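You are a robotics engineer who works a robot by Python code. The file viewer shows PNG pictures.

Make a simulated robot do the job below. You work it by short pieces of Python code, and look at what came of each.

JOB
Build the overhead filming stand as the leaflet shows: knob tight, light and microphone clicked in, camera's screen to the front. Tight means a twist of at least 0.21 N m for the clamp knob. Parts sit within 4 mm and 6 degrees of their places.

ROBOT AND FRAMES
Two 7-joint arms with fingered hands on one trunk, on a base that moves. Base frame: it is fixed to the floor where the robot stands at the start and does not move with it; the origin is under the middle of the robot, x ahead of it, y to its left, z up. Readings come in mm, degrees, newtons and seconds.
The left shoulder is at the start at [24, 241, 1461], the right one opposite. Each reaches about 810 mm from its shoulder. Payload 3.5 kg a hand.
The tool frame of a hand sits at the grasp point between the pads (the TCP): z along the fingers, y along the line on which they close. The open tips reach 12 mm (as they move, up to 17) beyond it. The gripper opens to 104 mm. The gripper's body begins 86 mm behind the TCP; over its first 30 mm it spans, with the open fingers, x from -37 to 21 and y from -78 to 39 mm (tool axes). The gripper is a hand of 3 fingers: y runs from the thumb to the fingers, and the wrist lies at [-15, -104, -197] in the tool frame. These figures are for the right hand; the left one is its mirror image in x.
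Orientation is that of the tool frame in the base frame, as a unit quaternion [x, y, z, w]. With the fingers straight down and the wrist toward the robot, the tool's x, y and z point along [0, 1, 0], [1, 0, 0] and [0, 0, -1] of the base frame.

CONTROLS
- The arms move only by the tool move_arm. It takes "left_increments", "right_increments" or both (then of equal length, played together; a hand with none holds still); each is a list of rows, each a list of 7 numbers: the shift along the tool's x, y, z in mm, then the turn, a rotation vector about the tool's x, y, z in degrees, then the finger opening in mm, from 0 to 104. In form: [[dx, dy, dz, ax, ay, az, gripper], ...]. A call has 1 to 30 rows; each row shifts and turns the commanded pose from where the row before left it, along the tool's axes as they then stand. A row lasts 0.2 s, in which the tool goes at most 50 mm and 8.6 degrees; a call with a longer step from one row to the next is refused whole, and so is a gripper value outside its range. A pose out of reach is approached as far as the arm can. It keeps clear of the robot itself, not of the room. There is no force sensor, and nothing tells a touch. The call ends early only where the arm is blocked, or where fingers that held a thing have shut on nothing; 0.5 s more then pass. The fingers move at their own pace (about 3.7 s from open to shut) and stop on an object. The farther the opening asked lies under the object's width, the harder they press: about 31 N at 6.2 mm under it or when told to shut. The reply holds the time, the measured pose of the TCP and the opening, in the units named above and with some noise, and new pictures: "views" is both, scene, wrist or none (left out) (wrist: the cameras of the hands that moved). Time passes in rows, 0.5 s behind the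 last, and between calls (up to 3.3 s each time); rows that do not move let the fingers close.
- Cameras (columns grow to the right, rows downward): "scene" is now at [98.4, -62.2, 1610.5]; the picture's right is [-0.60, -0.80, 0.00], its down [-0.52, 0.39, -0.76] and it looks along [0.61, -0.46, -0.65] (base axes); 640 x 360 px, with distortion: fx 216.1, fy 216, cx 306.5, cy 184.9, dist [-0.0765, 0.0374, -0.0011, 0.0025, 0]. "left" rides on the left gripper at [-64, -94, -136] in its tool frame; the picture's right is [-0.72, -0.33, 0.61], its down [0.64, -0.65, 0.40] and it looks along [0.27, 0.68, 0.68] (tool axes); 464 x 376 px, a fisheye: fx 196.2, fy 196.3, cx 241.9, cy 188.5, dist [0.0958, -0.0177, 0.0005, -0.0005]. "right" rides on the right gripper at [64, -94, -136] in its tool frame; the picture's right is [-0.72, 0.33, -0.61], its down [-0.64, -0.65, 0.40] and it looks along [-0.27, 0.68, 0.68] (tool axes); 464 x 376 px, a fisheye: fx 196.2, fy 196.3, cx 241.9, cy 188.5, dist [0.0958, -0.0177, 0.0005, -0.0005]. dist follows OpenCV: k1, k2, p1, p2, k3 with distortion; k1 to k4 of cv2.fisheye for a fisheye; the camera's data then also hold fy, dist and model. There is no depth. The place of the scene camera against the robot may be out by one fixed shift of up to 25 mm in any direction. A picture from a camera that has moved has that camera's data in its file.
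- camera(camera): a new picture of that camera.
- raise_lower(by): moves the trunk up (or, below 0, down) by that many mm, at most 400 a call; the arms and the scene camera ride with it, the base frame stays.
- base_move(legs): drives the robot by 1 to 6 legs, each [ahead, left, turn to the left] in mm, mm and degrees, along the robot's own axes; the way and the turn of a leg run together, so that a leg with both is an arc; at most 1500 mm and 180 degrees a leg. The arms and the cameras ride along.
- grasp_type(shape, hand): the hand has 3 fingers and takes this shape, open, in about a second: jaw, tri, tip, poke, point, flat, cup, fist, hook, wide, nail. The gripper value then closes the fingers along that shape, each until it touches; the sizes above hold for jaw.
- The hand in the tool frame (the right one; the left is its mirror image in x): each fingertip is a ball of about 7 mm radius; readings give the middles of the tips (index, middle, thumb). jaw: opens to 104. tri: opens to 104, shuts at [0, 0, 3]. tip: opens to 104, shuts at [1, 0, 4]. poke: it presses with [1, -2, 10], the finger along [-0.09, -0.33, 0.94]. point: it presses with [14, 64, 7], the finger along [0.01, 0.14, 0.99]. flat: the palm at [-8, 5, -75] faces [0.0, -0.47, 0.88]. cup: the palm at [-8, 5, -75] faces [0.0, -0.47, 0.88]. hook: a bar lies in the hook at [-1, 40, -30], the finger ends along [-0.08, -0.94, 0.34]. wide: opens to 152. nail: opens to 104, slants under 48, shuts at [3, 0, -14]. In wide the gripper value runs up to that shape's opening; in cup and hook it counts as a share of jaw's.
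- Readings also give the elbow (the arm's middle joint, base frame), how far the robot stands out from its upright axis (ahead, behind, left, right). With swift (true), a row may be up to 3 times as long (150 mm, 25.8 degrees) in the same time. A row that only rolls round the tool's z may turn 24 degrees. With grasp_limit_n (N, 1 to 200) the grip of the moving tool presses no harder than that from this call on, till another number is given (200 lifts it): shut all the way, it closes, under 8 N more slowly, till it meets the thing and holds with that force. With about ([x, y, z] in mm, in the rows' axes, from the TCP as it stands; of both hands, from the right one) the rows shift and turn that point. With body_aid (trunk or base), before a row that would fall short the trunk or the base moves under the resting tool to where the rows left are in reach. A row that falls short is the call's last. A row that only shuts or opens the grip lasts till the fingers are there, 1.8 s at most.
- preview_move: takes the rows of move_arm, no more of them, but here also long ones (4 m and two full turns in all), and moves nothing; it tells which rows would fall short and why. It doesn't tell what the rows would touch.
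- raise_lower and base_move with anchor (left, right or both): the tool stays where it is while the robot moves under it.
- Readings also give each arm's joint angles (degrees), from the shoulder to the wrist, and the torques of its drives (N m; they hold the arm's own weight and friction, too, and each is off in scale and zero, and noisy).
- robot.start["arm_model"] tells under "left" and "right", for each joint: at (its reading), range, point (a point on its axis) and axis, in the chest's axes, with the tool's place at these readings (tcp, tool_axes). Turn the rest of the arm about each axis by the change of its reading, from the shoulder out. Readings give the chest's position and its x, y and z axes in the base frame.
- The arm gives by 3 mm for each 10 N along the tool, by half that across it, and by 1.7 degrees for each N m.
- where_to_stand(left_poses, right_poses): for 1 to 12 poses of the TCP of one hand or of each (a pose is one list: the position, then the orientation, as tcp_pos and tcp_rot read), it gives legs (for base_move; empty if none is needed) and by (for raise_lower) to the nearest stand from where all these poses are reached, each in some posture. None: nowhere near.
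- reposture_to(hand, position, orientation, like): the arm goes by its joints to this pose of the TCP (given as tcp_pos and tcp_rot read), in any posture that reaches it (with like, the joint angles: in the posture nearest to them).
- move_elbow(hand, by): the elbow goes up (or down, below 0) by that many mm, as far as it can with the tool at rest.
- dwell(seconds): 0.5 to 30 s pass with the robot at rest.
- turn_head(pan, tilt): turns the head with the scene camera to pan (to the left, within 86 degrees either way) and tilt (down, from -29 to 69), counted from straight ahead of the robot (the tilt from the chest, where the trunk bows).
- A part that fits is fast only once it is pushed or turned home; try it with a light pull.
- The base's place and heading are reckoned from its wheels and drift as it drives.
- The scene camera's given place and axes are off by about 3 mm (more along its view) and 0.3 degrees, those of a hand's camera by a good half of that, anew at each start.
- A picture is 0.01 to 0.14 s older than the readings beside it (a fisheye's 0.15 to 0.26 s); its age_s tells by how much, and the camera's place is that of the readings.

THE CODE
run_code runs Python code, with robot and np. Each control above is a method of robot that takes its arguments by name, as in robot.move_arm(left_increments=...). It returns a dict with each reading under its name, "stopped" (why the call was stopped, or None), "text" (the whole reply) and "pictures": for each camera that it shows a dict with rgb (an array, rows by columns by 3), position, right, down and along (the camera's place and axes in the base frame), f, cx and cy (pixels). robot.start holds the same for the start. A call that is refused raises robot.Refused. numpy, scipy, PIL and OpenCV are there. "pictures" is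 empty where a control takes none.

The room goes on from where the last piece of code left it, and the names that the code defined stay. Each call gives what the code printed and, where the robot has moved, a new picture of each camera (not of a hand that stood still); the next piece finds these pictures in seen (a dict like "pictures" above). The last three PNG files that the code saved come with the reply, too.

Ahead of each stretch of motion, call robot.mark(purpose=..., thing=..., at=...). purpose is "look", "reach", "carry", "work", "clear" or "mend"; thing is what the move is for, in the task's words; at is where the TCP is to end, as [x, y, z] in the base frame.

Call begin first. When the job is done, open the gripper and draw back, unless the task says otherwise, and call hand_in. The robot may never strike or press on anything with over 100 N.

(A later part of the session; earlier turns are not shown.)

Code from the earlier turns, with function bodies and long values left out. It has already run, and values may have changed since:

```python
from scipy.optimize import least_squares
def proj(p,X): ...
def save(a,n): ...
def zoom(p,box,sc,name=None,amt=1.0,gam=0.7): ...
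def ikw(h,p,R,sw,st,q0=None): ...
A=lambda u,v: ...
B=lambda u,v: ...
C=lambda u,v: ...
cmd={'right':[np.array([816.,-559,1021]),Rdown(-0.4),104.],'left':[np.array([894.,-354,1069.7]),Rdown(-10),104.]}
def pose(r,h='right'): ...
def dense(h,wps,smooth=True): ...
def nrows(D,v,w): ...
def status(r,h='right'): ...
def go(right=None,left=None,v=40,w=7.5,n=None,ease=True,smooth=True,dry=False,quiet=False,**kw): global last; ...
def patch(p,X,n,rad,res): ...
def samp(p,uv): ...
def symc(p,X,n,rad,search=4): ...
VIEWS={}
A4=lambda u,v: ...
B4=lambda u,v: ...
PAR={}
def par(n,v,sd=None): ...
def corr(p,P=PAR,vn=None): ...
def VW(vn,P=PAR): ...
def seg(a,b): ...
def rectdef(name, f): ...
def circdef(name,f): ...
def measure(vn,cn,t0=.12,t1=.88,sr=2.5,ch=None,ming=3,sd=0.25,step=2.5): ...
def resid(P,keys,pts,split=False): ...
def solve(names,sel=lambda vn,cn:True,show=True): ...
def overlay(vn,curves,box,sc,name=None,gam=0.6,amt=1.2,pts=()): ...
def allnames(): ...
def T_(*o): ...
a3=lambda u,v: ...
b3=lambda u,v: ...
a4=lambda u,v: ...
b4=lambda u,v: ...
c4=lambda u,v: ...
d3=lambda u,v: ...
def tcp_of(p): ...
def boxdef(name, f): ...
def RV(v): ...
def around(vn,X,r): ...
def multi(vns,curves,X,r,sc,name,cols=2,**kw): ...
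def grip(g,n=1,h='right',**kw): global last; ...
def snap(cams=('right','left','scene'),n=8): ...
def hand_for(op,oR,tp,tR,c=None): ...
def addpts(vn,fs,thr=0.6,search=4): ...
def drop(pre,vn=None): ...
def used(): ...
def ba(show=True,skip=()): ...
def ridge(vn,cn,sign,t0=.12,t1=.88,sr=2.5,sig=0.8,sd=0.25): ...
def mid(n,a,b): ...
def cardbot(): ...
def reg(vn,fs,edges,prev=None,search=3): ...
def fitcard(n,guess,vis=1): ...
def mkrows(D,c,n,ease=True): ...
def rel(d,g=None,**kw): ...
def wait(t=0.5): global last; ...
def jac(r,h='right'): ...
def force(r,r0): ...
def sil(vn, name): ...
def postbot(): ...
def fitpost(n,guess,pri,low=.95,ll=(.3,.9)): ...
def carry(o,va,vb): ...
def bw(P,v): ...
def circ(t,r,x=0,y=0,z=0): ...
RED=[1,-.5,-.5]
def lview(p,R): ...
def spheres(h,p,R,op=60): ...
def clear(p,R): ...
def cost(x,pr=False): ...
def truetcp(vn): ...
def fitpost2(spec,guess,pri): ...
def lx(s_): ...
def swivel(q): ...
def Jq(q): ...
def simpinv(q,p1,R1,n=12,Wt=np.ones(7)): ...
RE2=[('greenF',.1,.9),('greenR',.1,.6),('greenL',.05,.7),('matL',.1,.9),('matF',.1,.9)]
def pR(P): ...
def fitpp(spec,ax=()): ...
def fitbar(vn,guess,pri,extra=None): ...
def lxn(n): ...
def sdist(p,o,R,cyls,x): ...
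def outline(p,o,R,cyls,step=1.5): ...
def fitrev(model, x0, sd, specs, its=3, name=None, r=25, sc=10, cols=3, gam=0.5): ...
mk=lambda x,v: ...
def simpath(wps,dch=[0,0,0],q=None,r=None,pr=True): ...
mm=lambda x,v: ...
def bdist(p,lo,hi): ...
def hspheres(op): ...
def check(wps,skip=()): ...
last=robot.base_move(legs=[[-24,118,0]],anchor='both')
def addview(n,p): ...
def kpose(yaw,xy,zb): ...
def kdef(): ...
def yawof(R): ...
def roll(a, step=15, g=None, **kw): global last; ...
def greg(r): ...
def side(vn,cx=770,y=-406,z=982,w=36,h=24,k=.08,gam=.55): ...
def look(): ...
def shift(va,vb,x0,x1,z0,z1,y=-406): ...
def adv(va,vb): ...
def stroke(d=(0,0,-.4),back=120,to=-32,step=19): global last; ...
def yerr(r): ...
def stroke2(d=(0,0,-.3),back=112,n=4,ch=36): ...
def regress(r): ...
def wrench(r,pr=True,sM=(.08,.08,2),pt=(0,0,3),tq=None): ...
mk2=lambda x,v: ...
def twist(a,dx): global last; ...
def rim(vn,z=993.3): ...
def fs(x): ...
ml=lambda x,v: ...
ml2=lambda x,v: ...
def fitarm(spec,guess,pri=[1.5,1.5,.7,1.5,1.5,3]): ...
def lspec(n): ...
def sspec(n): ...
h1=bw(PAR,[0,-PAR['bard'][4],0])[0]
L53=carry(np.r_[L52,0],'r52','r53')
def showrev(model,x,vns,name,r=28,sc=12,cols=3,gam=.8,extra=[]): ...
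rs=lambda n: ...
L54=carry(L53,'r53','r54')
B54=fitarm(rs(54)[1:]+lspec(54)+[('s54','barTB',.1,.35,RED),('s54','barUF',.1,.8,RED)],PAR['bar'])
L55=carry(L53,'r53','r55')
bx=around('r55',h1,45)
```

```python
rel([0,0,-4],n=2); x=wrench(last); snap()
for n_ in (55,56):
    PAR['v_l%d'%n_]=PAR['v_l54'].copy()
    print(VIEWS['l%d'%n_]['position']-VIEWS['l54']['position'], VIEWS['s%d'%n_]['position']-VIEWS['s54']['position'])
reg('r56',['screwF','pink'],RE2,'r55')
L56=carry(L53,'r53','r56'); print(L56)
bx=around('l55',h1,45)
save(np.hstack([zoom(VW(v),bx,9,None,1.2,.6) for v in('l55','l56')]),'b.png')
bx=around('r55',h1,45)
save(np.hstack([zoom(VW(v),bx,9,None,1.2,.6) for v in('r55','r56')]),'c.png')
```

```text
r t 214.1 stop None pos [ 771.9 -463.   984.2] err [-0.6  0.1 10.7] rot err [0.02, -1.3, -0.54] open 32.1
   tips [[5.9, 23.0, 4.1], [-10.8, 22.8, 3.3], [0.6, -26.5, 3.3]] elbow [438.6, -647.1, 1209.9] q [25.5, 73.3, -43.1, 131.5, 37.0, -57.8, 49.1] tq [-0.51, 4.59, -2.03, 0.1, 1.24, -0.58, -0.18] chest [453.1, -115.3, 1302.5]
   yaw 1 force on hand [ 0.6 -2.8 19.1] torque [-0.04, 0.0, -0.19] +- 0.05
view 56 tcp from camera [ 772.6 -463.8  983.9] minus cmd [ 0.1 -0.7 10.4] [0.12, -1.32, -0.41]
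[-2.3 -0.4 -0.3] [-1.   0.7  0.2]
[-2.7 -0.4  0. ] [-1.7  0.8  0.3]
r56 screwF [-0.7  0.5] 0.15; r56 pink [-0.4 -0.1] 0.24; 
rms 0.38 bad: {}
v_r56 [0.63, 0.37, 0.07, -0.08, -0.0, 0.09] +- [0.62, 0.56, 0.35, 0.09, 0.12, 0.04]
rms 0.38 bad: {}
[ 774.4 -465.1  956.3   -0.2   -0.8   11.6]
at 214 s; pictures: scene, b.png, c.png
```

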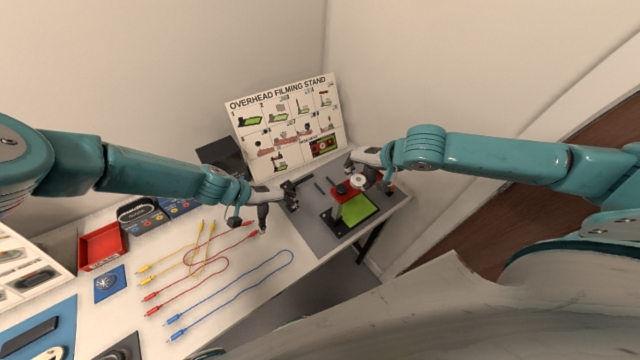

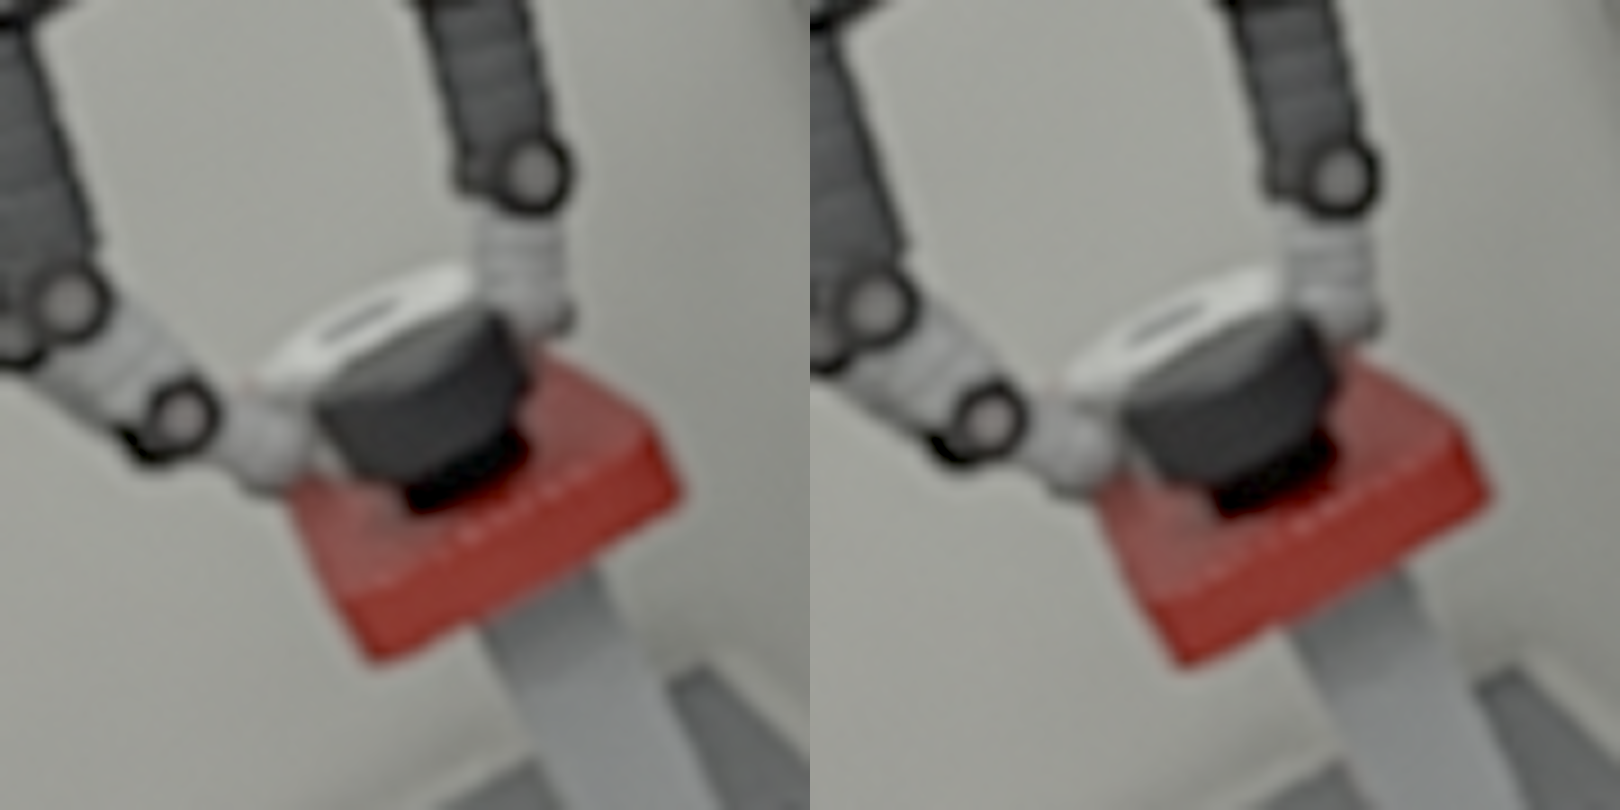

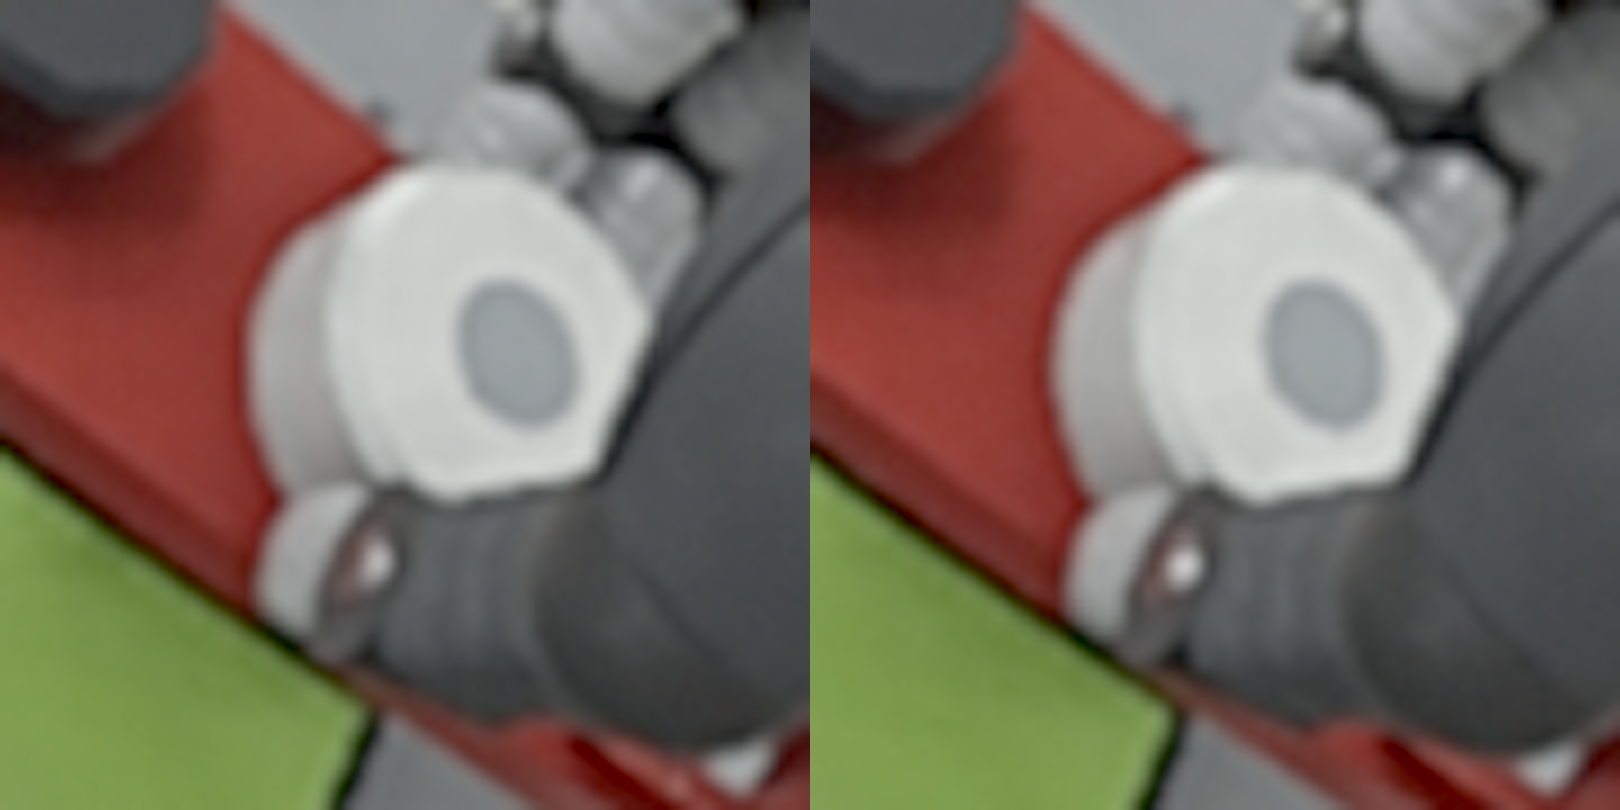

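```python
rel([0,0,987.0-cmd['right'][0][2]],n=4); x=wrench(last); snap()
PAR['v_l57']=PAR['v_l54'].copy()
reg('r57',['screwF','pink'],RE2,'r56')
L57=carry(L53,'r53','r57'); print(L57)
bx=around('l54',h1,45)
save(np.hstack([zoom(VW(v),bx,6,None,1.2,.6) for v in('l54','l56','l57')]),'b.png')
bx=around('r55',h1,65)
save(np.hstack([zoom(VW(v),bx,4,None,1.2,.6) for v in('r54','r56','r57')]),'c.png')
```

```text
r t 215.1 stop None pos [ 770.4 -462.7  987.1] err [-2.1  0.4  0.1] rot err [0.08, -0.08, -0.22] open 31.2
   tips [[5.9, 23.0, 4.1], [-12.1, 23.5, 3.5], [-0.8, -26.4, 3.5]] elbow [444.1, -644.4, 1211.3] q [26.4, 73.3, -43.1, 131.8, 38.9, -59.4, 48.1] tq [7.36, 6.49, 5.46, 1.84, -0.45, 0.27, 0.02] chest [456.6, -116.8, 1302.6]
   yaw 2 force on hand [ 1.4  0.8 -2.3] torque [-0.01, -0.01, 0.02] +- 0.05
view 57 tcp from camera [ 771.1 -463.6  986.9] minus cmd [-1.4 -0.4 -0.1] [-0.1, -0.07, -0.26]
r57 screwF [0.  0.2] 0.17; r57 pink [ 0.1 -0. ] 0.2; 
rms 0.4 bad: {}
v_r57 [0.37, 0.06, -1.51, 0.09, -0.09, 0.09] +- [0.63, 0.58, 0.35, 0.09, 0.12, 0.04]
rms 0.4 bad: {}
[ 772.3 -464.7  957.7   -0.2    0.4   11.8]
at 215 s; pictures: scene, b.png, c.png
```

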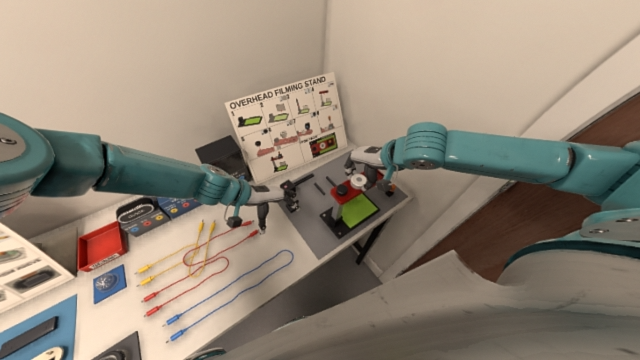

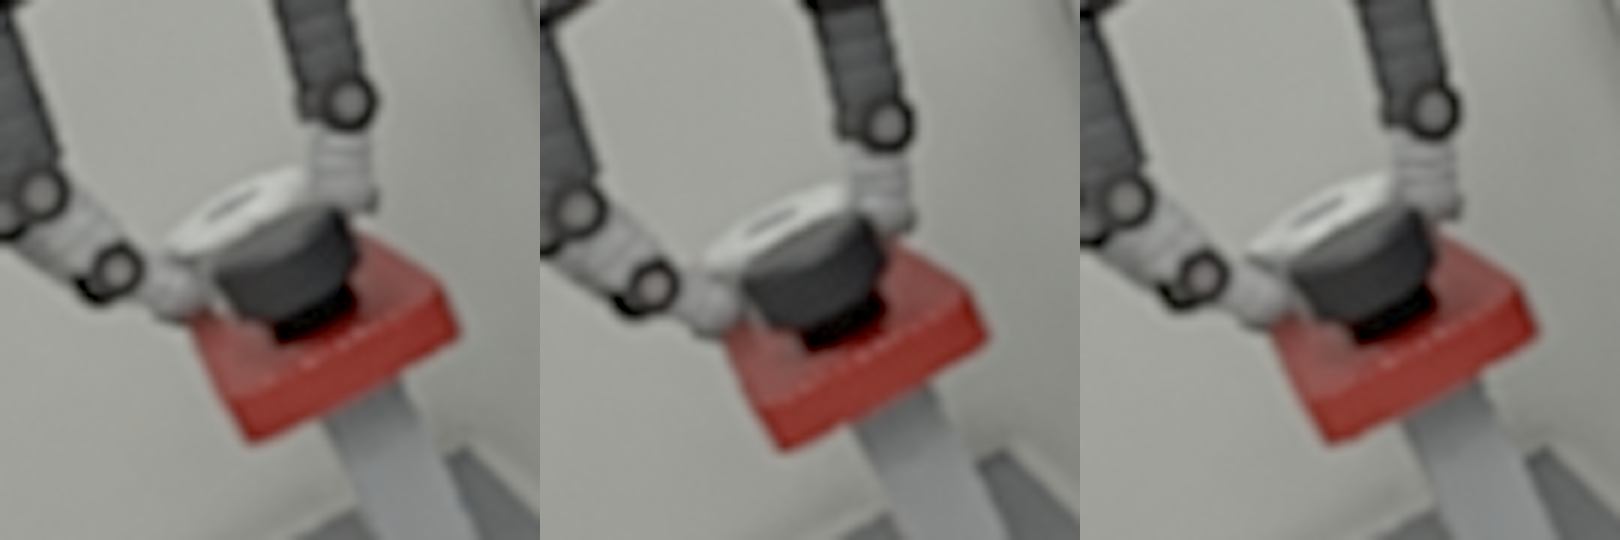

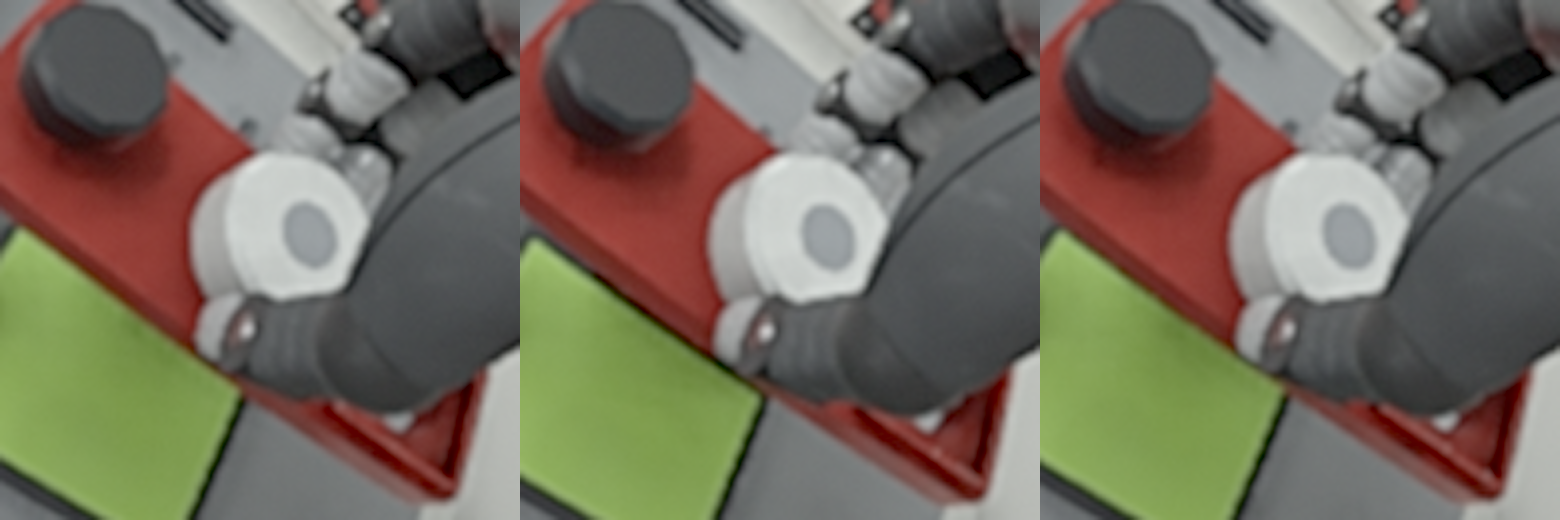

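```python
def shift(va,vb,uv,r=6,s=5,ch=None):
    a,b=VIEWS[va],VIEWS[vb]; samp(a,np.zeros((1,2))); samp(b,np.zeros((1,2)))
    g=np.stack(np.meshgrid(np.arange(-r,r+.1,.5),np.arange(-r,r+.1,.5)),-1).reshape(-1,2); g=g[np.hypot(*g.T)<=r]
    A=samp(a,np.array(uv)+g); A=A-A.mean(0); A/=np.linalg.norm(A)
    def c(d):
        B=samp(b,np.array(uv)+g+d); B=B-B.mean(0); B/=np.linalg.norm(B); return (A-B).ravel()
    best=min(((np.linalg.norm(c(np.array([i,j]))),i,j) for i in np.arange(-s,s+.1,1) for j in np.arange(-s,s+.1,1)))
    res=least_squares(c,np.array(best[1:])+.01,diff_step=None,x_scale=1,jac=lambda d:np.stack([(c(d+e*.1)-c(d-e*.1))/.2 for e in np.eye(2)],1))
    return res.x,np.linalg.norm(res.fun)
np.set_printoptions(precision=2,suppress=True)
Bm=B54
pts={'dot':[771.5,-464.7,992.4],'knobbase':[770.8,-397,976],'cornFL':[745,-387,967],'cornBL':[797,-387,967]}
for vb in('l55','l56','l57'):
    print(vb,{k:np.round(shift('l54',vb,proj(VW('l54'),np.array(X)).ravel(),5)[0],2).tolist() for k,X in pts.items()})
print('1mm down:',proj(VW('l54'),np.array([771.5,-464.7,991.4]))-proj(VW('l54'),np.array([771.5,-464.7,992.4])))
pts={'dot':([771.5,-464.7,992.4],9),'knob':([770.8,-406.5,990],21),'cornFL':([745,-387,967],5),'rimFR':([749,-543,975],5)}
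for vb in('r55','r56','r57'):
    print(vb,{k:np.round(shift('r54',vb,proj(VW('r54'),np.array(X)).ravel(),r_)[0],2).tolist() for k,(X,r_) in pts.items()})
print('1mm up:',{k:np.round((proj(VW('r54'),np.array(X)+[0,0,1])-proj(VW('r54'),np.array(X))).ravel(),2).tolist() for k,(X,r_) in pts.items()})
np.set_printoptions(precision=1,suppress=True)
```

```text
l55 {'dot': [1.52, 0.68], 'knobbase': [-2.11, 1.0], 'cornFL': [-1.81, 0.63], 'cornBL': [-1.42, 0.86]}
l56 {'dot': [0.23, 1.57], 'knobbase': [-1.55, 1.01], 'cornFL': [-2.01, 0.85], 'cornBL': [-1.56, 1.28]}
l57 {'dot': [1.23, 0.61], 'knobbase': [-0.35, 0.09], 'cornFL': [-0.35, -0.11], 'cornBL': [-0.2, 0.14]}
1mm down: [0.32 0.59]
r55 {'dot': [-0.01, 0.53], 'knob': [1.22, -0.68], 'cornFL': [0.86, -0.34], 'rimFR': [2.31, 0.33]}
r56 {'dot': [-0.36, 0.55], 'knob': [0.57, -0.56], 'cornFL': [0.05, 0.27], 'rimFR': [2.29, 0.12]}
r57 {'dot': [-0.14, 0.29], 'knob': [0.89, -0.8], 'cornFL': [0.57, -0.23], 'rimFR': [1.53, -0.14]}
1mm up: {'dot': [0.68, -0.3], 'knob': [0.5, -0.5], 'cornFL': [0.27, -0.43], 'rimFR': [0.7, -0.05]}
at 215 s; pictures: none, as the robot has not moved
```

```python
rel([0,0,2],n=2); x=wrench(last); snap()
PAR['v_l58']=PAR['v_l54'].copy()
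reg('r58',['screwF','pink'],RE2,'r57')
L58=carry(L53,'r53','r58'); print(L58)
for vb in('r56','r57','r58'):
    print(vb,{k:np.round(shift('r54',vb,proj(VW('r54'),np.array(X)).ravel(),r_)[0],2).tolist() for k,(X,r_) in pts.items()})
ptl={'knobbase':[770.8,-397,976],'cornFL':[745,-387,967],'cornBL':[797,-387,967]}
for vb in('l56','l57','l58'):
    print(vb,{k:np.round(shift('l54',vb,proj(VW('l54'),np.array(X)).ravel(),5)[0],2).tolist() for k,X in ptl.items()})
```

```text
r t 215.7 stop None pos [ 769.9 -464.1  989.5] err [-2.6 -1.   0.5] rot err [0.0, -0.16, -0.22] open 31.2
   tips [[5.9, 23.0, 4.1], [-12.1, 23.5, 3.5], [-0.8, -26.4, 3.5]] elbow [441.8, -648.6, 1212.7] q [26.7, 73.4, -42.9, 132.1, 39.3, -59.7, 48.1] tq [7.39, 6.26, 5.38, 1.85, -0.39, 0.31, -0.02] chest [456.6, -116.8, 1302.7]
   yaw 2 force on hand [ 1.3  0.6 -2.1] torque [-0.01, -0.02, -0.04] +- 0.05
view 58 tcp from camera [ 770.7 -464.   989.1] minus cmd [-1.8 -0.8  0.1] [-0.16, -0.16, -0.24]
r58 screwF [-0.1 -0.2] 0.18; r58 pink [ 0.4 -0.3] 0.23; 
rms 0.4 bad: {}
v_r58 [0.54, 0.42, -1.87, 0.05, 0.03, 0.13] +- [0.64, 0.58, 0.35, 0.09, 0.12, 0.04]
rms 0.41 bad: {}
[ 771.9 -464.8  959.3   -0.3    0.4   11.9]
r56 {'dot': [-0.36, 0.55], 'knob': [0.57, -0.56], 'cornFL': [0.05, 0.27], 'rimFR': [2.29, 0.12]}
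r57 {'dot': [-0.14, 0.29], 'knob': [0.89, -0.8], 'cornFL': [0.57, -0.23], 'rimFR': [1.53, -0.14]}
r58 {'dot': [-0.08, 0.31], 'knob': [-0.02, -0.01], 'cornFL': [-0.04, 0.1], 'rimFR': [0.12, -0.16]}
l56 {'knobbase': [-1.55, 1.01], 'cornFL': [-2.01, 0.85], 'cornBL': [-1.56, 1.28]}
l57 {'knobbase': [-0.35, 0.09], 'cornFL': [-0.35, -0.11], 'cornBL': [-0.2, 0.14]}
l58 {'knobbase': [0.03, 0.33], 'cornFL': [0.02, -0.01], 'cornBL': [0.19, 0.18]}
at 216 s; pictures: scene
```

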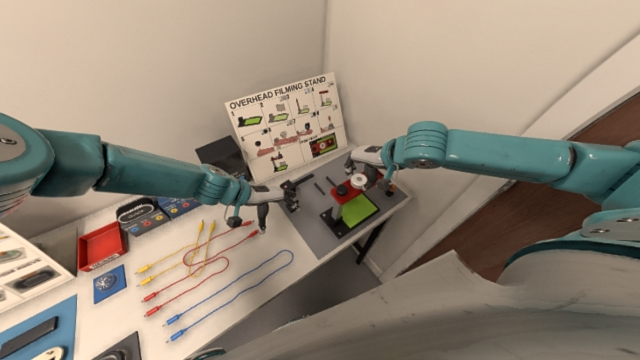

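```python
robot.mark(purpose="mend",thing="light",at=[772,-463,990])
grip(42); snap()
PAR['v_l59']=PAR['v_l54'].copy()
for vb in('r58','r59'):
    print(vb,{k:np.round(shift('r54',vb,proj(VW('r54'),np.array(X)).ravel(),r_)[0],2).tolist() for k,(X,r_) in pts.items()})
bx=around('l54',h1,45)
save(np.hstack([zoom(VW(v),bx,6,None,1.2,.6) for v in('l56','l58','l59')]),'b.png')
bx=around('r55',h1,65)
save(np.hstack([zoom(VW(v),bx,4,None,1.2,.6) for v in('r56','r58','r59')]),'c.png')
```

```text
r t 216.9 stop None pos [ 769.9 -464.1  989.4] err [-2.6 -1.   0.4] rot err [0.0, -0.16, -0.22] open 42.6
   tips [[6.9, 27.6, 4.1], [-11.6, 28.4, 3.7], [0.7, -30.8, 3.5]] elbow [441.8, -648.6, 1212.7] q [26.7, 73.4, -42.9, 132.1, 39.4, -59.7, 48.1] tq [6.86, 5.99, 5.11, 1.8, -0.44, 0.37, 0.02] chest [456.6, -116.9, 1302.7]
view 59 tcp from camera [ 770.8 -463.9  989. ] minus cmd [-1.7 -0.8 -0. ] [-0.14, -0.14, -0.24]
r58 {'dot': [-0.08, 0.31], 'knob': [-0.02, -0.01], 'cornFL': [-0.04, 0.1], 'rimFR': [0.12, -0.16]}
r59 {'dot': [-3.99, 1.13], 'knob': [-0.96, 0.85], 'cornFL': [-0.77, 0.9], 'rimFR': [-0.6, 0.14]}
at 217 s; pictures: scene, right, b.png, c.png
```

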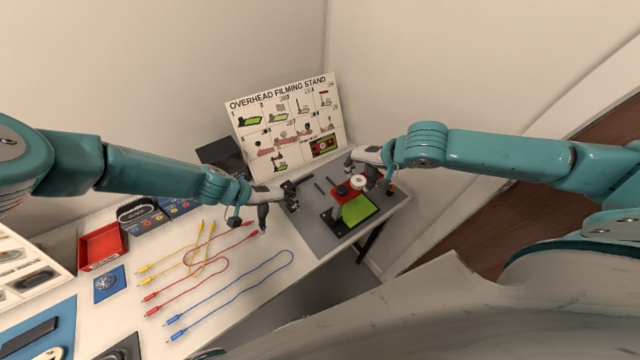

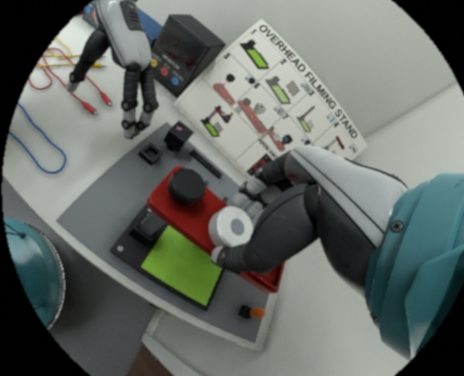

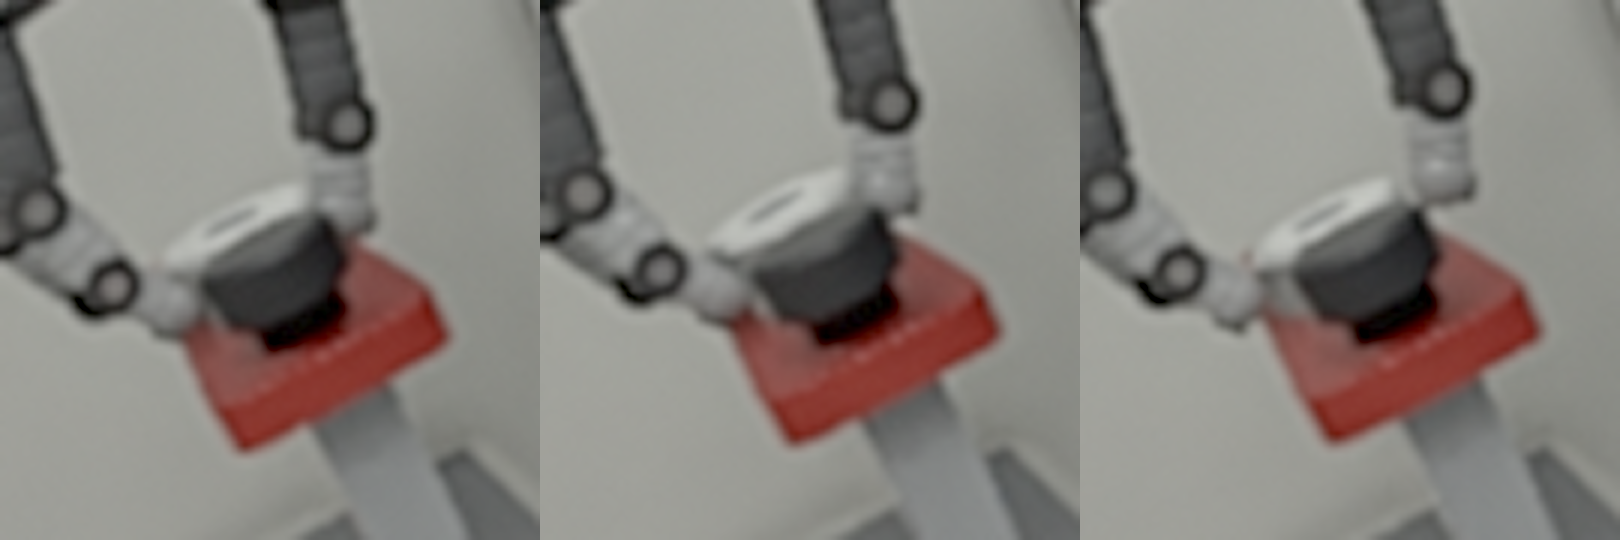

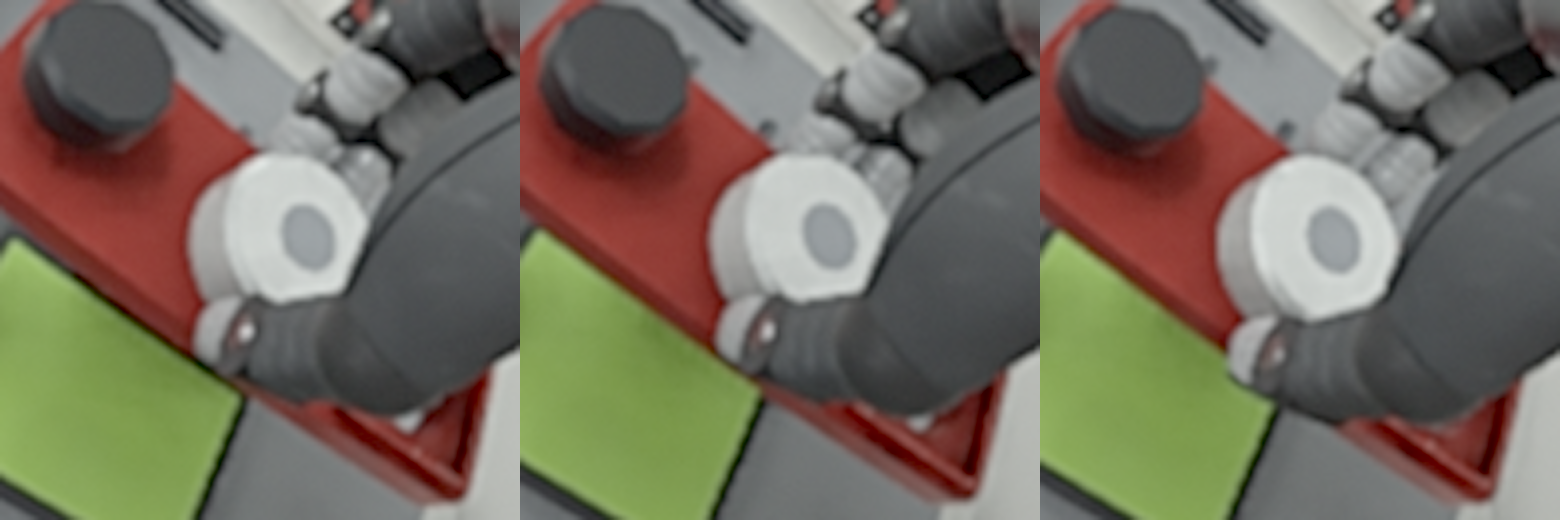

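```python
rel([0,0,-2],g=0,n=1,grasp_limit_n=31); grip(0); wrench(last)
robot.mark(purpose="work",thing="light",at=[772,-463,977])
for d in (4,3,3):
    rel([0,0,-d],n=2,quiet=True); x=wrench(last); print(cmd['right'][0][2], pose(last)[0], last['right_fingertips'])
    if x[2]>20: break
snap()
for vb in('r59','r60'):
    print(vb,{k:np.round(shift('r54',vb,proj(VW('r54'),np.array(X)).ravel(),r_)[0],2).tolist() for k,(X,r_) in pts.items()})
PAR['v_l60']=PAR['v_l54'].copy()
bx=around('l54',h1,45)
save(np.hstack([zoom(VW(v),bx,6,None,1.2,.6) for v in('l56','l59','l60')]),'b.png')
```

```text
r t 217.6 stop None pos [ 770.2 -464.5  986.6] err [-2.3 -1.4 -0.4] rot err [0.0, -0.16, -0.22] open 35.5
   tips [[5.8, 23.7, 4.1], [-10.9, 25.3, 4.3], [0.3, -27.6, 2.9]] elbow [443.7, -645.6, 1211.2] q [26.5, 73.3, -42.9, 132.0, 39.1, -59.5, 48.1] tq [6.46, 5.94, 4.33, 1.78, -0.21, 0.18, 0.02] chest [456.5, -116.8, 1302.7]
r t 218.2 stop None pos [ 769.8 -464.5  986.1] err [-2.7 -1.4 -0.9] rot err [0.0, 0.0, -0.22] open 30.7
   tips [[5.5, 23.4, 3.7], [-10.9, 23.5, 3.1], [-0.1, -24.5, 3.4]] elbow [443.7, -645.6, 1211.2] q [26.5, 73.3, -43.0, 132.0, 39.1, -59.5, 48.1] tq [6.99, 6.21, 5.0, 1.73, -0.37, 0.3, 0.01] chest [456.5, -116.8, 1302.7]
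   yaw 2 force on hand [ 0.8  0.4 -0.7] torque [-0.01, -0.01, -0.0] +- 0.05
   yaw 2 force on hand [-1.   0.2  3.9] torque [-0.0, -0.02, -0.04] +- 0.05
983.0 [ 771.2 -463.3  984.9] [[5.5, 23.4, 3.7], [-10.9, 23.5, 3.1], [-0.1, -24.5, 3.4]]
   yaw 2 force on hand [-1.4 -1.3  9.8] torque [-0.03, -0.01, -0.08] +- 0.05
980.0 [ 771.5 -463.8  984.3] [[5.5, 23.4, 3.7], [-10.9, 23.5, 3.1], [-0.1, -24.5, 3.4]]
   yaw 2 force on hand [-3.4 -2.  15.7] torque [0.01, 0.02, 0.01] +- 0.05
977.0 [ 772.  -463.7  984.1] [[6.0, 22.6, 4.3], [-10.9, 23.5, 3.1], [-0.1, -24.5, 3.4]]
view 60 tcp from camera [ 772.  -463.9  985. ] minus cmd [-0.4 -0.8  8. ] [-0.22, -0.39, -0.16]
r59 {'dot': [-3.99, 1.13], 'knob': [-0.96, 0.85], 'cornFL': [-0.77, 0.9], 'rimFR': [-0.6, 0.14]}
r60 {'dot': [-1.8, 0.82], 'knob': [1.17, -1.0], 'cornFL': [0.69, -0.54], 'rimFR': [1.59, -0.26]}
at 220 s; pictures: scene, right, b.png
```

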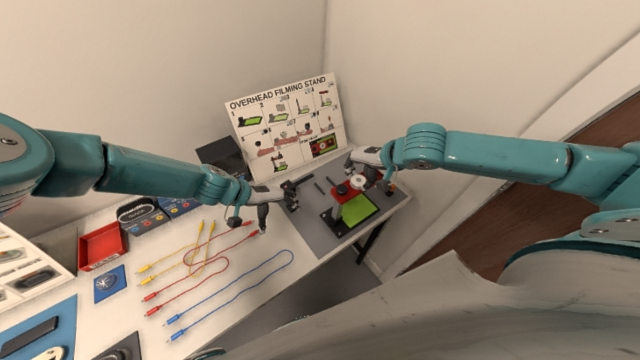

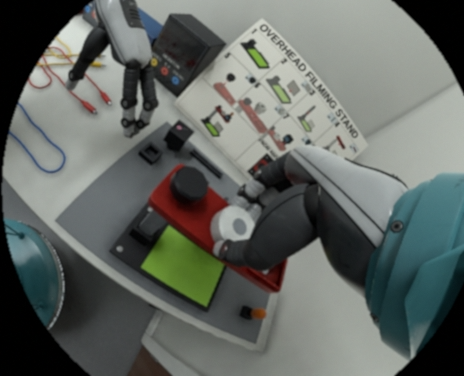

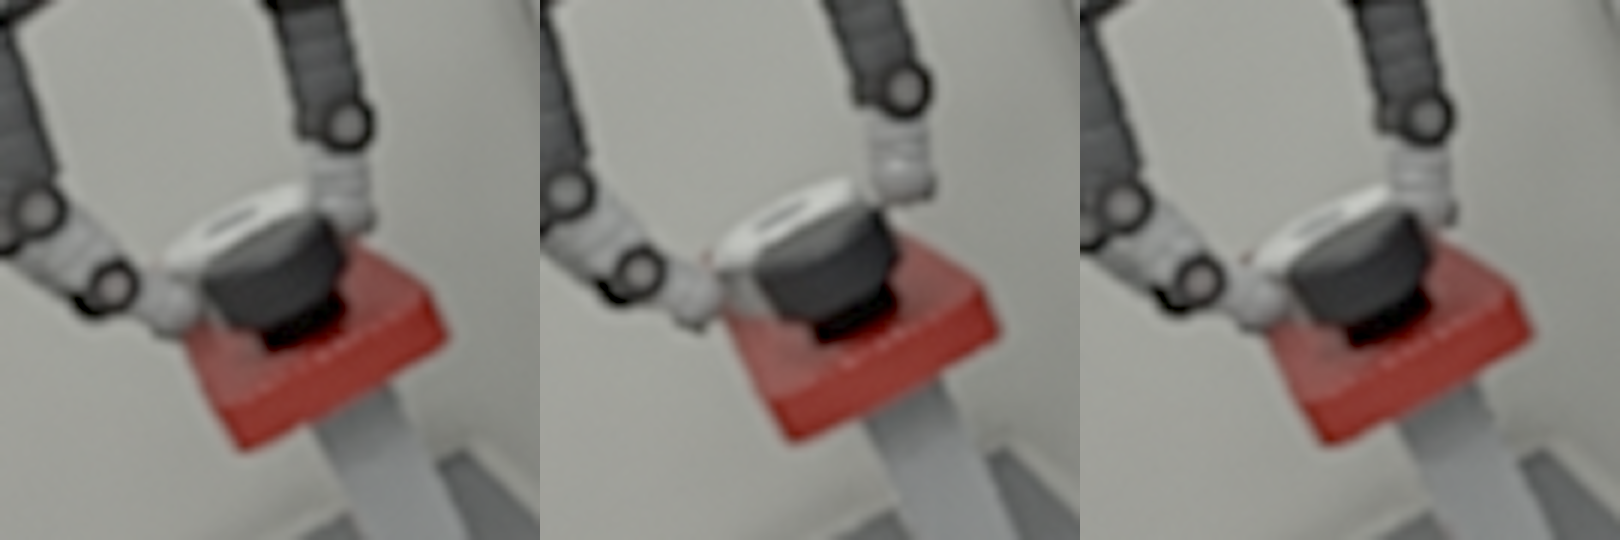

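```python
rel([0,0,988.0-cmd['right'][0][2]],n=4); wait(); x=wrench(last); snap()
for vb in('r60','r61'):
    print(vb,{k:np.round(shift('r54',vb,proj(VW('r54'),np.array(X)).ravel(),r_)[0],2).tolist() for k,(X,r_) in pts.items()})
for vb in('l59','l60','l61'):
    print(vb,{k:np.round(shift('l54',vb,proj(VW('l54'),np.array(X)).ravel(),5)[0],2).tolist() for k,X in ptl.items()})
for n_ in (59,60,61):
    reg('r%d'%n_,['screwF','pink'],RE2,'r57'); print(truetcp('r%d'%n_)[0])
print([truetcp('r%d'%n_)[0] for n_ in range(53,59)])
```

```text
r t 221.6 stop None pos [ 770.5 -464.3  987.5] err [-2.  -1.2 -0.5] rot err [-0.0, 0.16, -0.22] open 30.4
   tips [[6.5, 22.4, 3.7], [-10.9, 23.5, 3.1], [-0.1, -24.5, 3.4]] elbow [441.8, -647.2, 1210.4] q [26.5, 73.3, -42.9, 131.9, 39.4, -59.5, 47.9] tq [8.83, 7.44, 7.35, 1.34, -1.33, 0.48, -0.04] chest [455.0, -116.6, 1302.2]
r t 222.1 stop None pos [ 770.6 -464.4  987.6] err [-1.9 -1.3 -0.4] rot err [-0.08, 0.08, -0.22] open 29.5
   tips [[6.5, 22.4, 3.7], [-11.7, 23.3, 3.9], [-0.1, -24.5, 3.4]] elbow [441.8, -647.2, 1210.4] q [26.5, 73.3, -42.9, 131.9, 39.3, -59.5, 47.9] tq [8.5, 6.79, 7.18, 1.91, -1.28, 0.31, 0.02] chest [455.0, -116.5, 1302.3]
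   yaw 2 force on hand [ 0.3  2.5 -5.9] torque [0.06, 0.02, 0.09] +- 0.05
view 61 tcp from camera [ 771.  -463.4  986.2] minus cmd [-1.4 -0.3 -1.8] [-0.12, 0.05, -0.33]
r60 {'dot': [-1.8, 0.82], 'knob': [1.17, -1.0], 'cornFL': [0.69, -0.54], 'rimFR': [1.59, -0.26]}
r61 {'dot': [-2.92, 0.95], 'knob': [0.22, -0.58], 'cornFL': [0.03, 0.05], 'rimFR': [0.76, -0.35]}
l59 {'knobbase': [0.04, -0.07], 'cornFL': [0.08, -0.02], 'cornBL': [0.08, -0.08]}
l60 {'knobbase': [-1.3, 0.57], 'cornFL': [-1.21, 0.43], 'cornBL': [-0.9, 0.44]}
l61 {'knobbase': [-0.6, -0.53], 'cornFL': [-0.19, -0.6], 'cornBL': [-0.17, -0.52]}
r59 screwF [-0.2 -0. ] 0.12; r59 pink [0.1 0.5] 0.22; 
rms 0.4 bad: {}
v_r59 [0.2, 0.49, -0.38, 0.01, -0.04, 0.13] +- [0.66, 0.58, 0.36, 0.09, 0.12, 0.04]
rms 0.41 bad: {}
[ 771.2 -463.2  988.7]
r60 screwF [-0.1 -0.2] 0.18; r60 pink [0.  0.4] 0.2; 
rms 0.4 bad: {}
v_r60 [-0.15, 0.23, -0.09, 0.1, -0.03, 0.11] +- [0.63, 0.57, 0.35, 0.09, 0.12, 0.04]
rms 0.39 bad: {}
[ 772.  -463.2  984.8]
r61 screwF [-0.7 -0.4] 0.23; r61 pink [-0.3  0.5] 0.21; 
rms 0.42 bad: {}
v_r61 [-0.06, -0.69, 0.41, 0.07, -0.08, 0.27] +- [0.64, 0.58, 0.35, 0.09, 0.12, 0.04]
rms 0.42 bad: {}
[ 771.4 -463.5  986.7]
[array([ 771. , -463.5, 1005.8]), array([ 771. , -463. ,  987.1]), array([ 773. , -463.1,  984.4]), array([ 773.3, -463.5,  984.1]), array([ 771.7, -463.1,  985.5]), array([ 771.3, -463.2,  987.2])]
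at 222 s; pictures: scene
```

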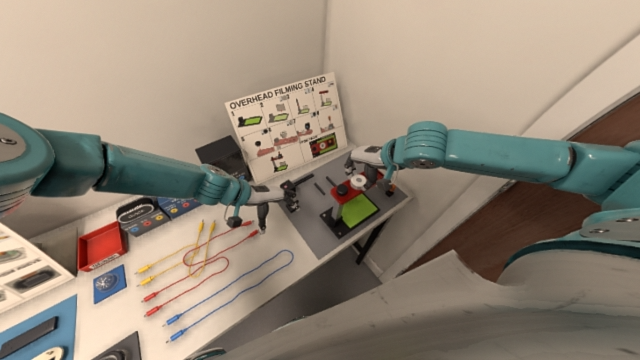

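```python
rel([0,0,-4.5],n=2); wrench(last)
robot.mark(purpose="clear",thing="light",at=[772,-463,1025])
grip(44)
rel([0,0,42],g=62,n=3); wait(); snap()
for vb in('l59','l62'):
    print(vb,{k:np.round(shift('l54',vb,proj(VW('l54'),np.array(X)).ravel(),5)[0],2).tolist() for k,X in ptl.items()})
reg('r62',['screwF','pink'],RE2,'r53')
```

```text
r t 222.7 stop None pos [ 771.6 -464.   985.6] err [-0.9 -0.9  2.1] rot err [-0.16, -0.16, -0.22] open 29.5
   tips [[6.5, 22.4, 3.7], [-11.7, 23.3, 3.9], [-0.1, -24.5, 3.4]] elbow [439.0, -645.4, 1211.3] q [26.3, 73.2, -42.8, 131.8, 39.0, -59.4, 48.0] tq [5.98, 6.1, 4.56, 0.75, -0.87, 0.15, -0.06] chest [454.7, -116.3, 1302.4]
   yaw 2 force on hand [-2.1  1.4  3.4] torque [0.03, 0.02, -0.01] +- 0.05
r t 224.7 stop None pos [ 770.5 -463.4  983.7] err [-2.  -0.3  0.2] rot err [-0.16, -0.16, -0.06] open 44.0
   tips [[5.7, 29.7, 3.6], [-10.8, 29.3, 3.2], [-0.6, -30.3, 2.1]] elbow [441.6, -647.5, 1206.7] q [26.1, 73.0, -43.0, 131.5, 38.6, -59.2, 48.0] tq [6.28, 5.86, 4.9, 1.75, -0.51, 0.42, 0.05] chest [454.8, -116.7, 1302.3]
r t 225.8 stop None pos [ 769.5 -464.1 1025.1] err [-3.  -1.  -0.4] rot err [-0.08, -0.08, -0.38] open 60.2
   tips [[7.1, 37.4, 3.5], [-11.0, 38.3, 4.2], [-0.1, -38.7, 3.3]] elbow [442.3, -651.3, 1225.0] q [30.5, 75.4, -39.8, 135.0, 46.0, -63.7, 47.1] tq [7.18, 5.84, 4.98, 1.1, -0.5, 0.3, -0.01] chest [454.7, -116.7, 1302.3]
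r t 226.3 stop None pos [ 769.7 -464.1 1024.8] err [-2.8 -1.  -0.7] rot err [-0.08, -0.08, -0.38] open 60.2
   tips [[5.5, 38.5, 4.6], [-11.0, 38.3, 4.2], [-0.1, -38.7, 3.3]] elbow [442.3, -651.3, 1225.0] q [30.5, 75.3, -39.9, 135.0, 45.9, -63.7, 47.1] tq [6.55, 5.65, 5.19, 1.38, -0.49, 0.38, 0.02] chest [454.7, -116.7, 1302.3]
view 62 tcp from camera [ 770.6 -464.2 1025.4] minus cmd [-1.8 -1.1 -0.1] [-0.12, -0.12, -0.21]
l59 {'knobbase': [0.04, -0.07], 'cornFL': [0.08, -0.02], 'cornBL': [0.08, -0.08]}
l62 {'knobbase': [0.07, -0.13], 'cornFL': [-0.05, -0.1], 'cornBL': [0.06, -0.03]}
r62 screwF [-0.5  0.8] 0.14; r62 pink [-0.3  0.3] 0.28; 
rms 0.32 bad: {}
v_r62 [0.25, 0.76, -0.34, -0.01, -0.04, 0.08] +- [0.73, 0.69, 0.39, 0.1, 0.12, 0.05]
rms 0.32 bad: {}
at 226 s; pictures: scene, right
```

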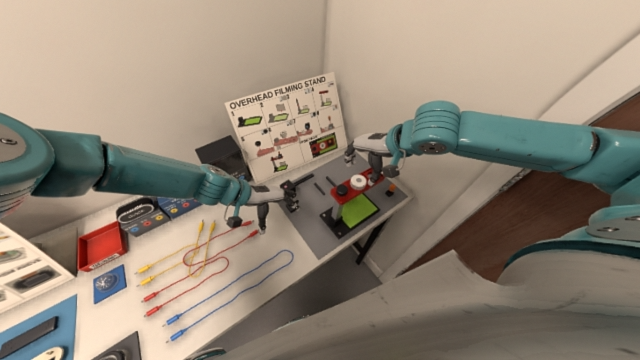

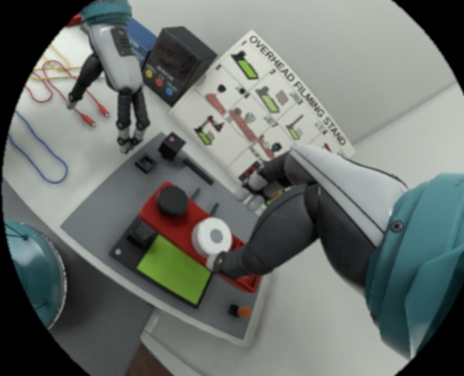

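```python
Xc=np.array([953,-332,835.])
cand=[]
for v in VIEWS:
    p=VW(v); d=Xc-p['position']; uv=proj(p,Xc).ravel()
    if d@p['along']>0 and 10<uv[0]<p['rgb'].shape[1]-10 and 10<uv[1]<p['rgb'].shape[0]-10 and v[0]!='s':
        cand.append((v,int(np.linalg.norm(d)),np.round(p['position']).astype(int).tolist(),np.round(uv).astype(int).tolist()))
for c in cand: print(c)
multi(['r4','r5','r6','r20','r21','r30','r33','l4','l16'],[],Xc,32,8,'a.png',cols=3,gam=.45)
```

```text
('l2', 555, [792, -402, 1362], [320, 256])
('r2', 560, [720, -492, 1319], [110, 165])
('l3', 406, [792, -402, 1201], [296, 246])
('r3', 430, [720, -492, 1160], [118, 125])
('l4', 347, [779, -119, 1047], [277, 124])
('r4', 213, [879, -356, 1034], [129, 207])
('r5', 173, [879, -354, 991], [138, 191])
('l5', 346, [780, -120, 1047], [277, 124])
('r6', 212, [880, -355, 1033], [130, 208])
('l6', 346, [780, -120, 1047], [277, 124])
('r7', 312, [720, -433, 1017], [156, 96])
('l7', 346, [779, -120, 1048], [277, 124])
('r8', 320, [706, -444, 1006], [162, 92])
('l8', 346, [780, -120, 1048], [277, 124])
('r9', 319, [707, -444, 1005], [163, 93])
('l9', 346, [780, -120, 1048], [277, 124])
('r10', 318, [708, -443, 1005], [163, 93])
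('l10', 346, [780, -120, 1048], [277, 124])
('r11', 312, [710, -444, 998], [162, 90])
('l11', 346, [778, -121, 1047], [276, 124])
('r12', 304, [709, -433, 987], [166, 83])
('l12', 346, [779, -121, 1047], [277, 124])
('r13', 303, [709, -433, 985], [166, 83])
('l13', 346, [778, -121, 1047], [276, 124])
('r14', 297, [796, -256, 1076], [215, 222])
('l14', 346, [779, -121, 1047], [277, 124])
('r15', 296, [796, -257, 1075], [215, 221])
('l15', 346, [779, -121, 1047], [277, 124])
('r16', 411, [670, -343, 1134], [197, 158])
('l16', 346, [779, -121, 1048], [277, 124])
('r17', 409, [667, -345, 1128], [200, 157])
('l17', 346, [779, -121, 1048], [277, 124])
('r18', 406, [665, -347, 1122], [205, 156])
('l18', 346, [779, -121, 1048], [277, 124])
('r19', 380, [667, -348, 1085], [214, 147])
('l19', 346, [779, -121, 1048], [277, 124])
('r20', 213, [813, -410, 977], [148, 105])
('l20', 325, [786, -151, 1049], [184, 233])
('r21', 201, [814, -410, 959], [154, 91])
('l21', 325, [786, -151, 1048], [183, 233])
('r22', 417, [673, -397, 1138], [177, 141])
('l22', 325, [786, -151, 1048], [183, 233])
('r23', 417, [673, -397, 1138], [177, 141])
('l23', 325, [786, -151, 1048], [183, 233])
('r24', 404, [671, -397, 1118], [179, 136])
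('l24', 325, [786, -151, 1048], [183, 233])
('r25', 395, [671, -395, 1106], [182, 133])
('l25', 325, [786, -151, 1048], [183, 233])
('r26', 315, [780, -538, 1000], [15, 49])
('l26', 325, [786, -151, 1049], [184, 233])
('r27', 317, [779, -539, 1000], [16, 48])
('l27', 325, [784, -151, 1047], [182, 233])
('l28', 325, [784, -151, 1047], [182, 234])
('l29', 325, [784, -151, 1047], [182, 233])
('r30', 425, [730, -519, 1146], [261, 296])
('l30', 325, [784, -151, 1047], [183, 233])
('r31', 418, [731, -518, 1138], [263, 295])
('l31', 326, [784, -151, 1047], [183, 233])
('r32', 414, [731, -517, 1132], [265, 296])
('l32', 326, [784, -151, 1047], [183, 233])
('r33', 380, [717, -299, 1132], [145, 144])
('l33', 326, [784, -151, 1047], [182, 233])
('r34', 380, [719, -299, 1133], [145, 144])
('l34', 326, [784, -151, 1047], [183, 233])
('r35', 378, [721, -297, 1132], [142, 144])
('l35', 325, [784, -151, 1047], [182, 234])
('r36', 378, [721, -297, 1132], [143, 144])
('l36', 326, [784, -151, 1047], [183, 233])
('r37', 376, [723, -298, 1131], [142, 144])
('l37', 325, [784, -151, 1047], [182, 234])
('r38', 376, [723, -298, 1131], [141, 144])
('l38', 325, [784, -151, 1047], [183, 233])
('r39', 375, [723, -297, 1129], [141, 143])
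('l39', 326, [784, -151, 1047], [183, 233])
('r40', 375, [723, -298, 1130], [141, 143])
('l40', 325, [784, -151, 1047], [183, 233])
('r41', 375, [721, -296, 1128], [142, 143])
('l41', 325, [784, -151, 1047], [183, 233])
('r42', 375, [722, -297, 1128], [142, 142])
('l42', 326, [784, -151, 1047], [183, 233])
('r43', 375, [722, -297, 1129], [142, 145])
('l43', 326, [784, -151, 1047], [183, 233])
('r44', 426, [651, -404, 1127], [238, 187])
('r45', 385, [705, -302, 1128], [164, 148])
('l45', 326, [784, -150, 1047], [181, 233])
('r46', 414, [662, -357, 1129], [209, 162])
('l46', 325, [785, -152, 1048], [183, 233])
('r47', 413, [662, -360, 1127], [208, 161])
('r48', 388, [698, -318, 1127], [158, 140])
('r49', 387, [699, -315, 1127], [161, 142])
('l49', 326, [783, -152, 1048], [181, 234])
('r50', 387, [699, -314, 1127], [165, 144])
('l50', 326, [783, -152, 1048], [181, 234])
('l51', 326, [783, -152, 1048], [181, 234])
('l52', 325, [785, -152, 1048], [182, 233])
('r53', 423, [672, -401, 1145], [174, 140])
('l53', 325, [785, -152, 1048], [182, 233])
('r54', 410, [672, -400, 1126], [177, 135])
('l54', 325, [785, -152, 1048], [182, 233])
('r55', 407, [671, -401, 1121], [176, 137])
('l55', 326, [783, -152, 1047], [182, 234])
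('r56', 407, [671, -401, 1121], [175, 137])
('l56', 326, [782, -152, 1048], [182, 234])
('r57', 408, [672, -401, 1124], [177, 135])
('l57', 326, [785, -151, 1048], [183, 233])
('r58', 410, [672, -401, 1126], [177, 135])
('l58', 326, [786, -151, 1048], [183, 233])
('r59', 411, [671, -401, 1127], [177, 136])
('l59', 326, [785, -151, 1048], [183, 233])
('r60', 408, [672, -401, 1123], [177, 135])
('l60', 325, [784, -152, 1048], [182, 234])
('r61', 410, [672, -401, 1125], [177, 135])
('l61', 325, [784, -152, 1047], [182, 234])
('r62', 438, [671, -401, 1164], [170, 146])
('l62', 325, [784, -152, 1047], [181, 234])
at 226 s; pictures: a.png
```

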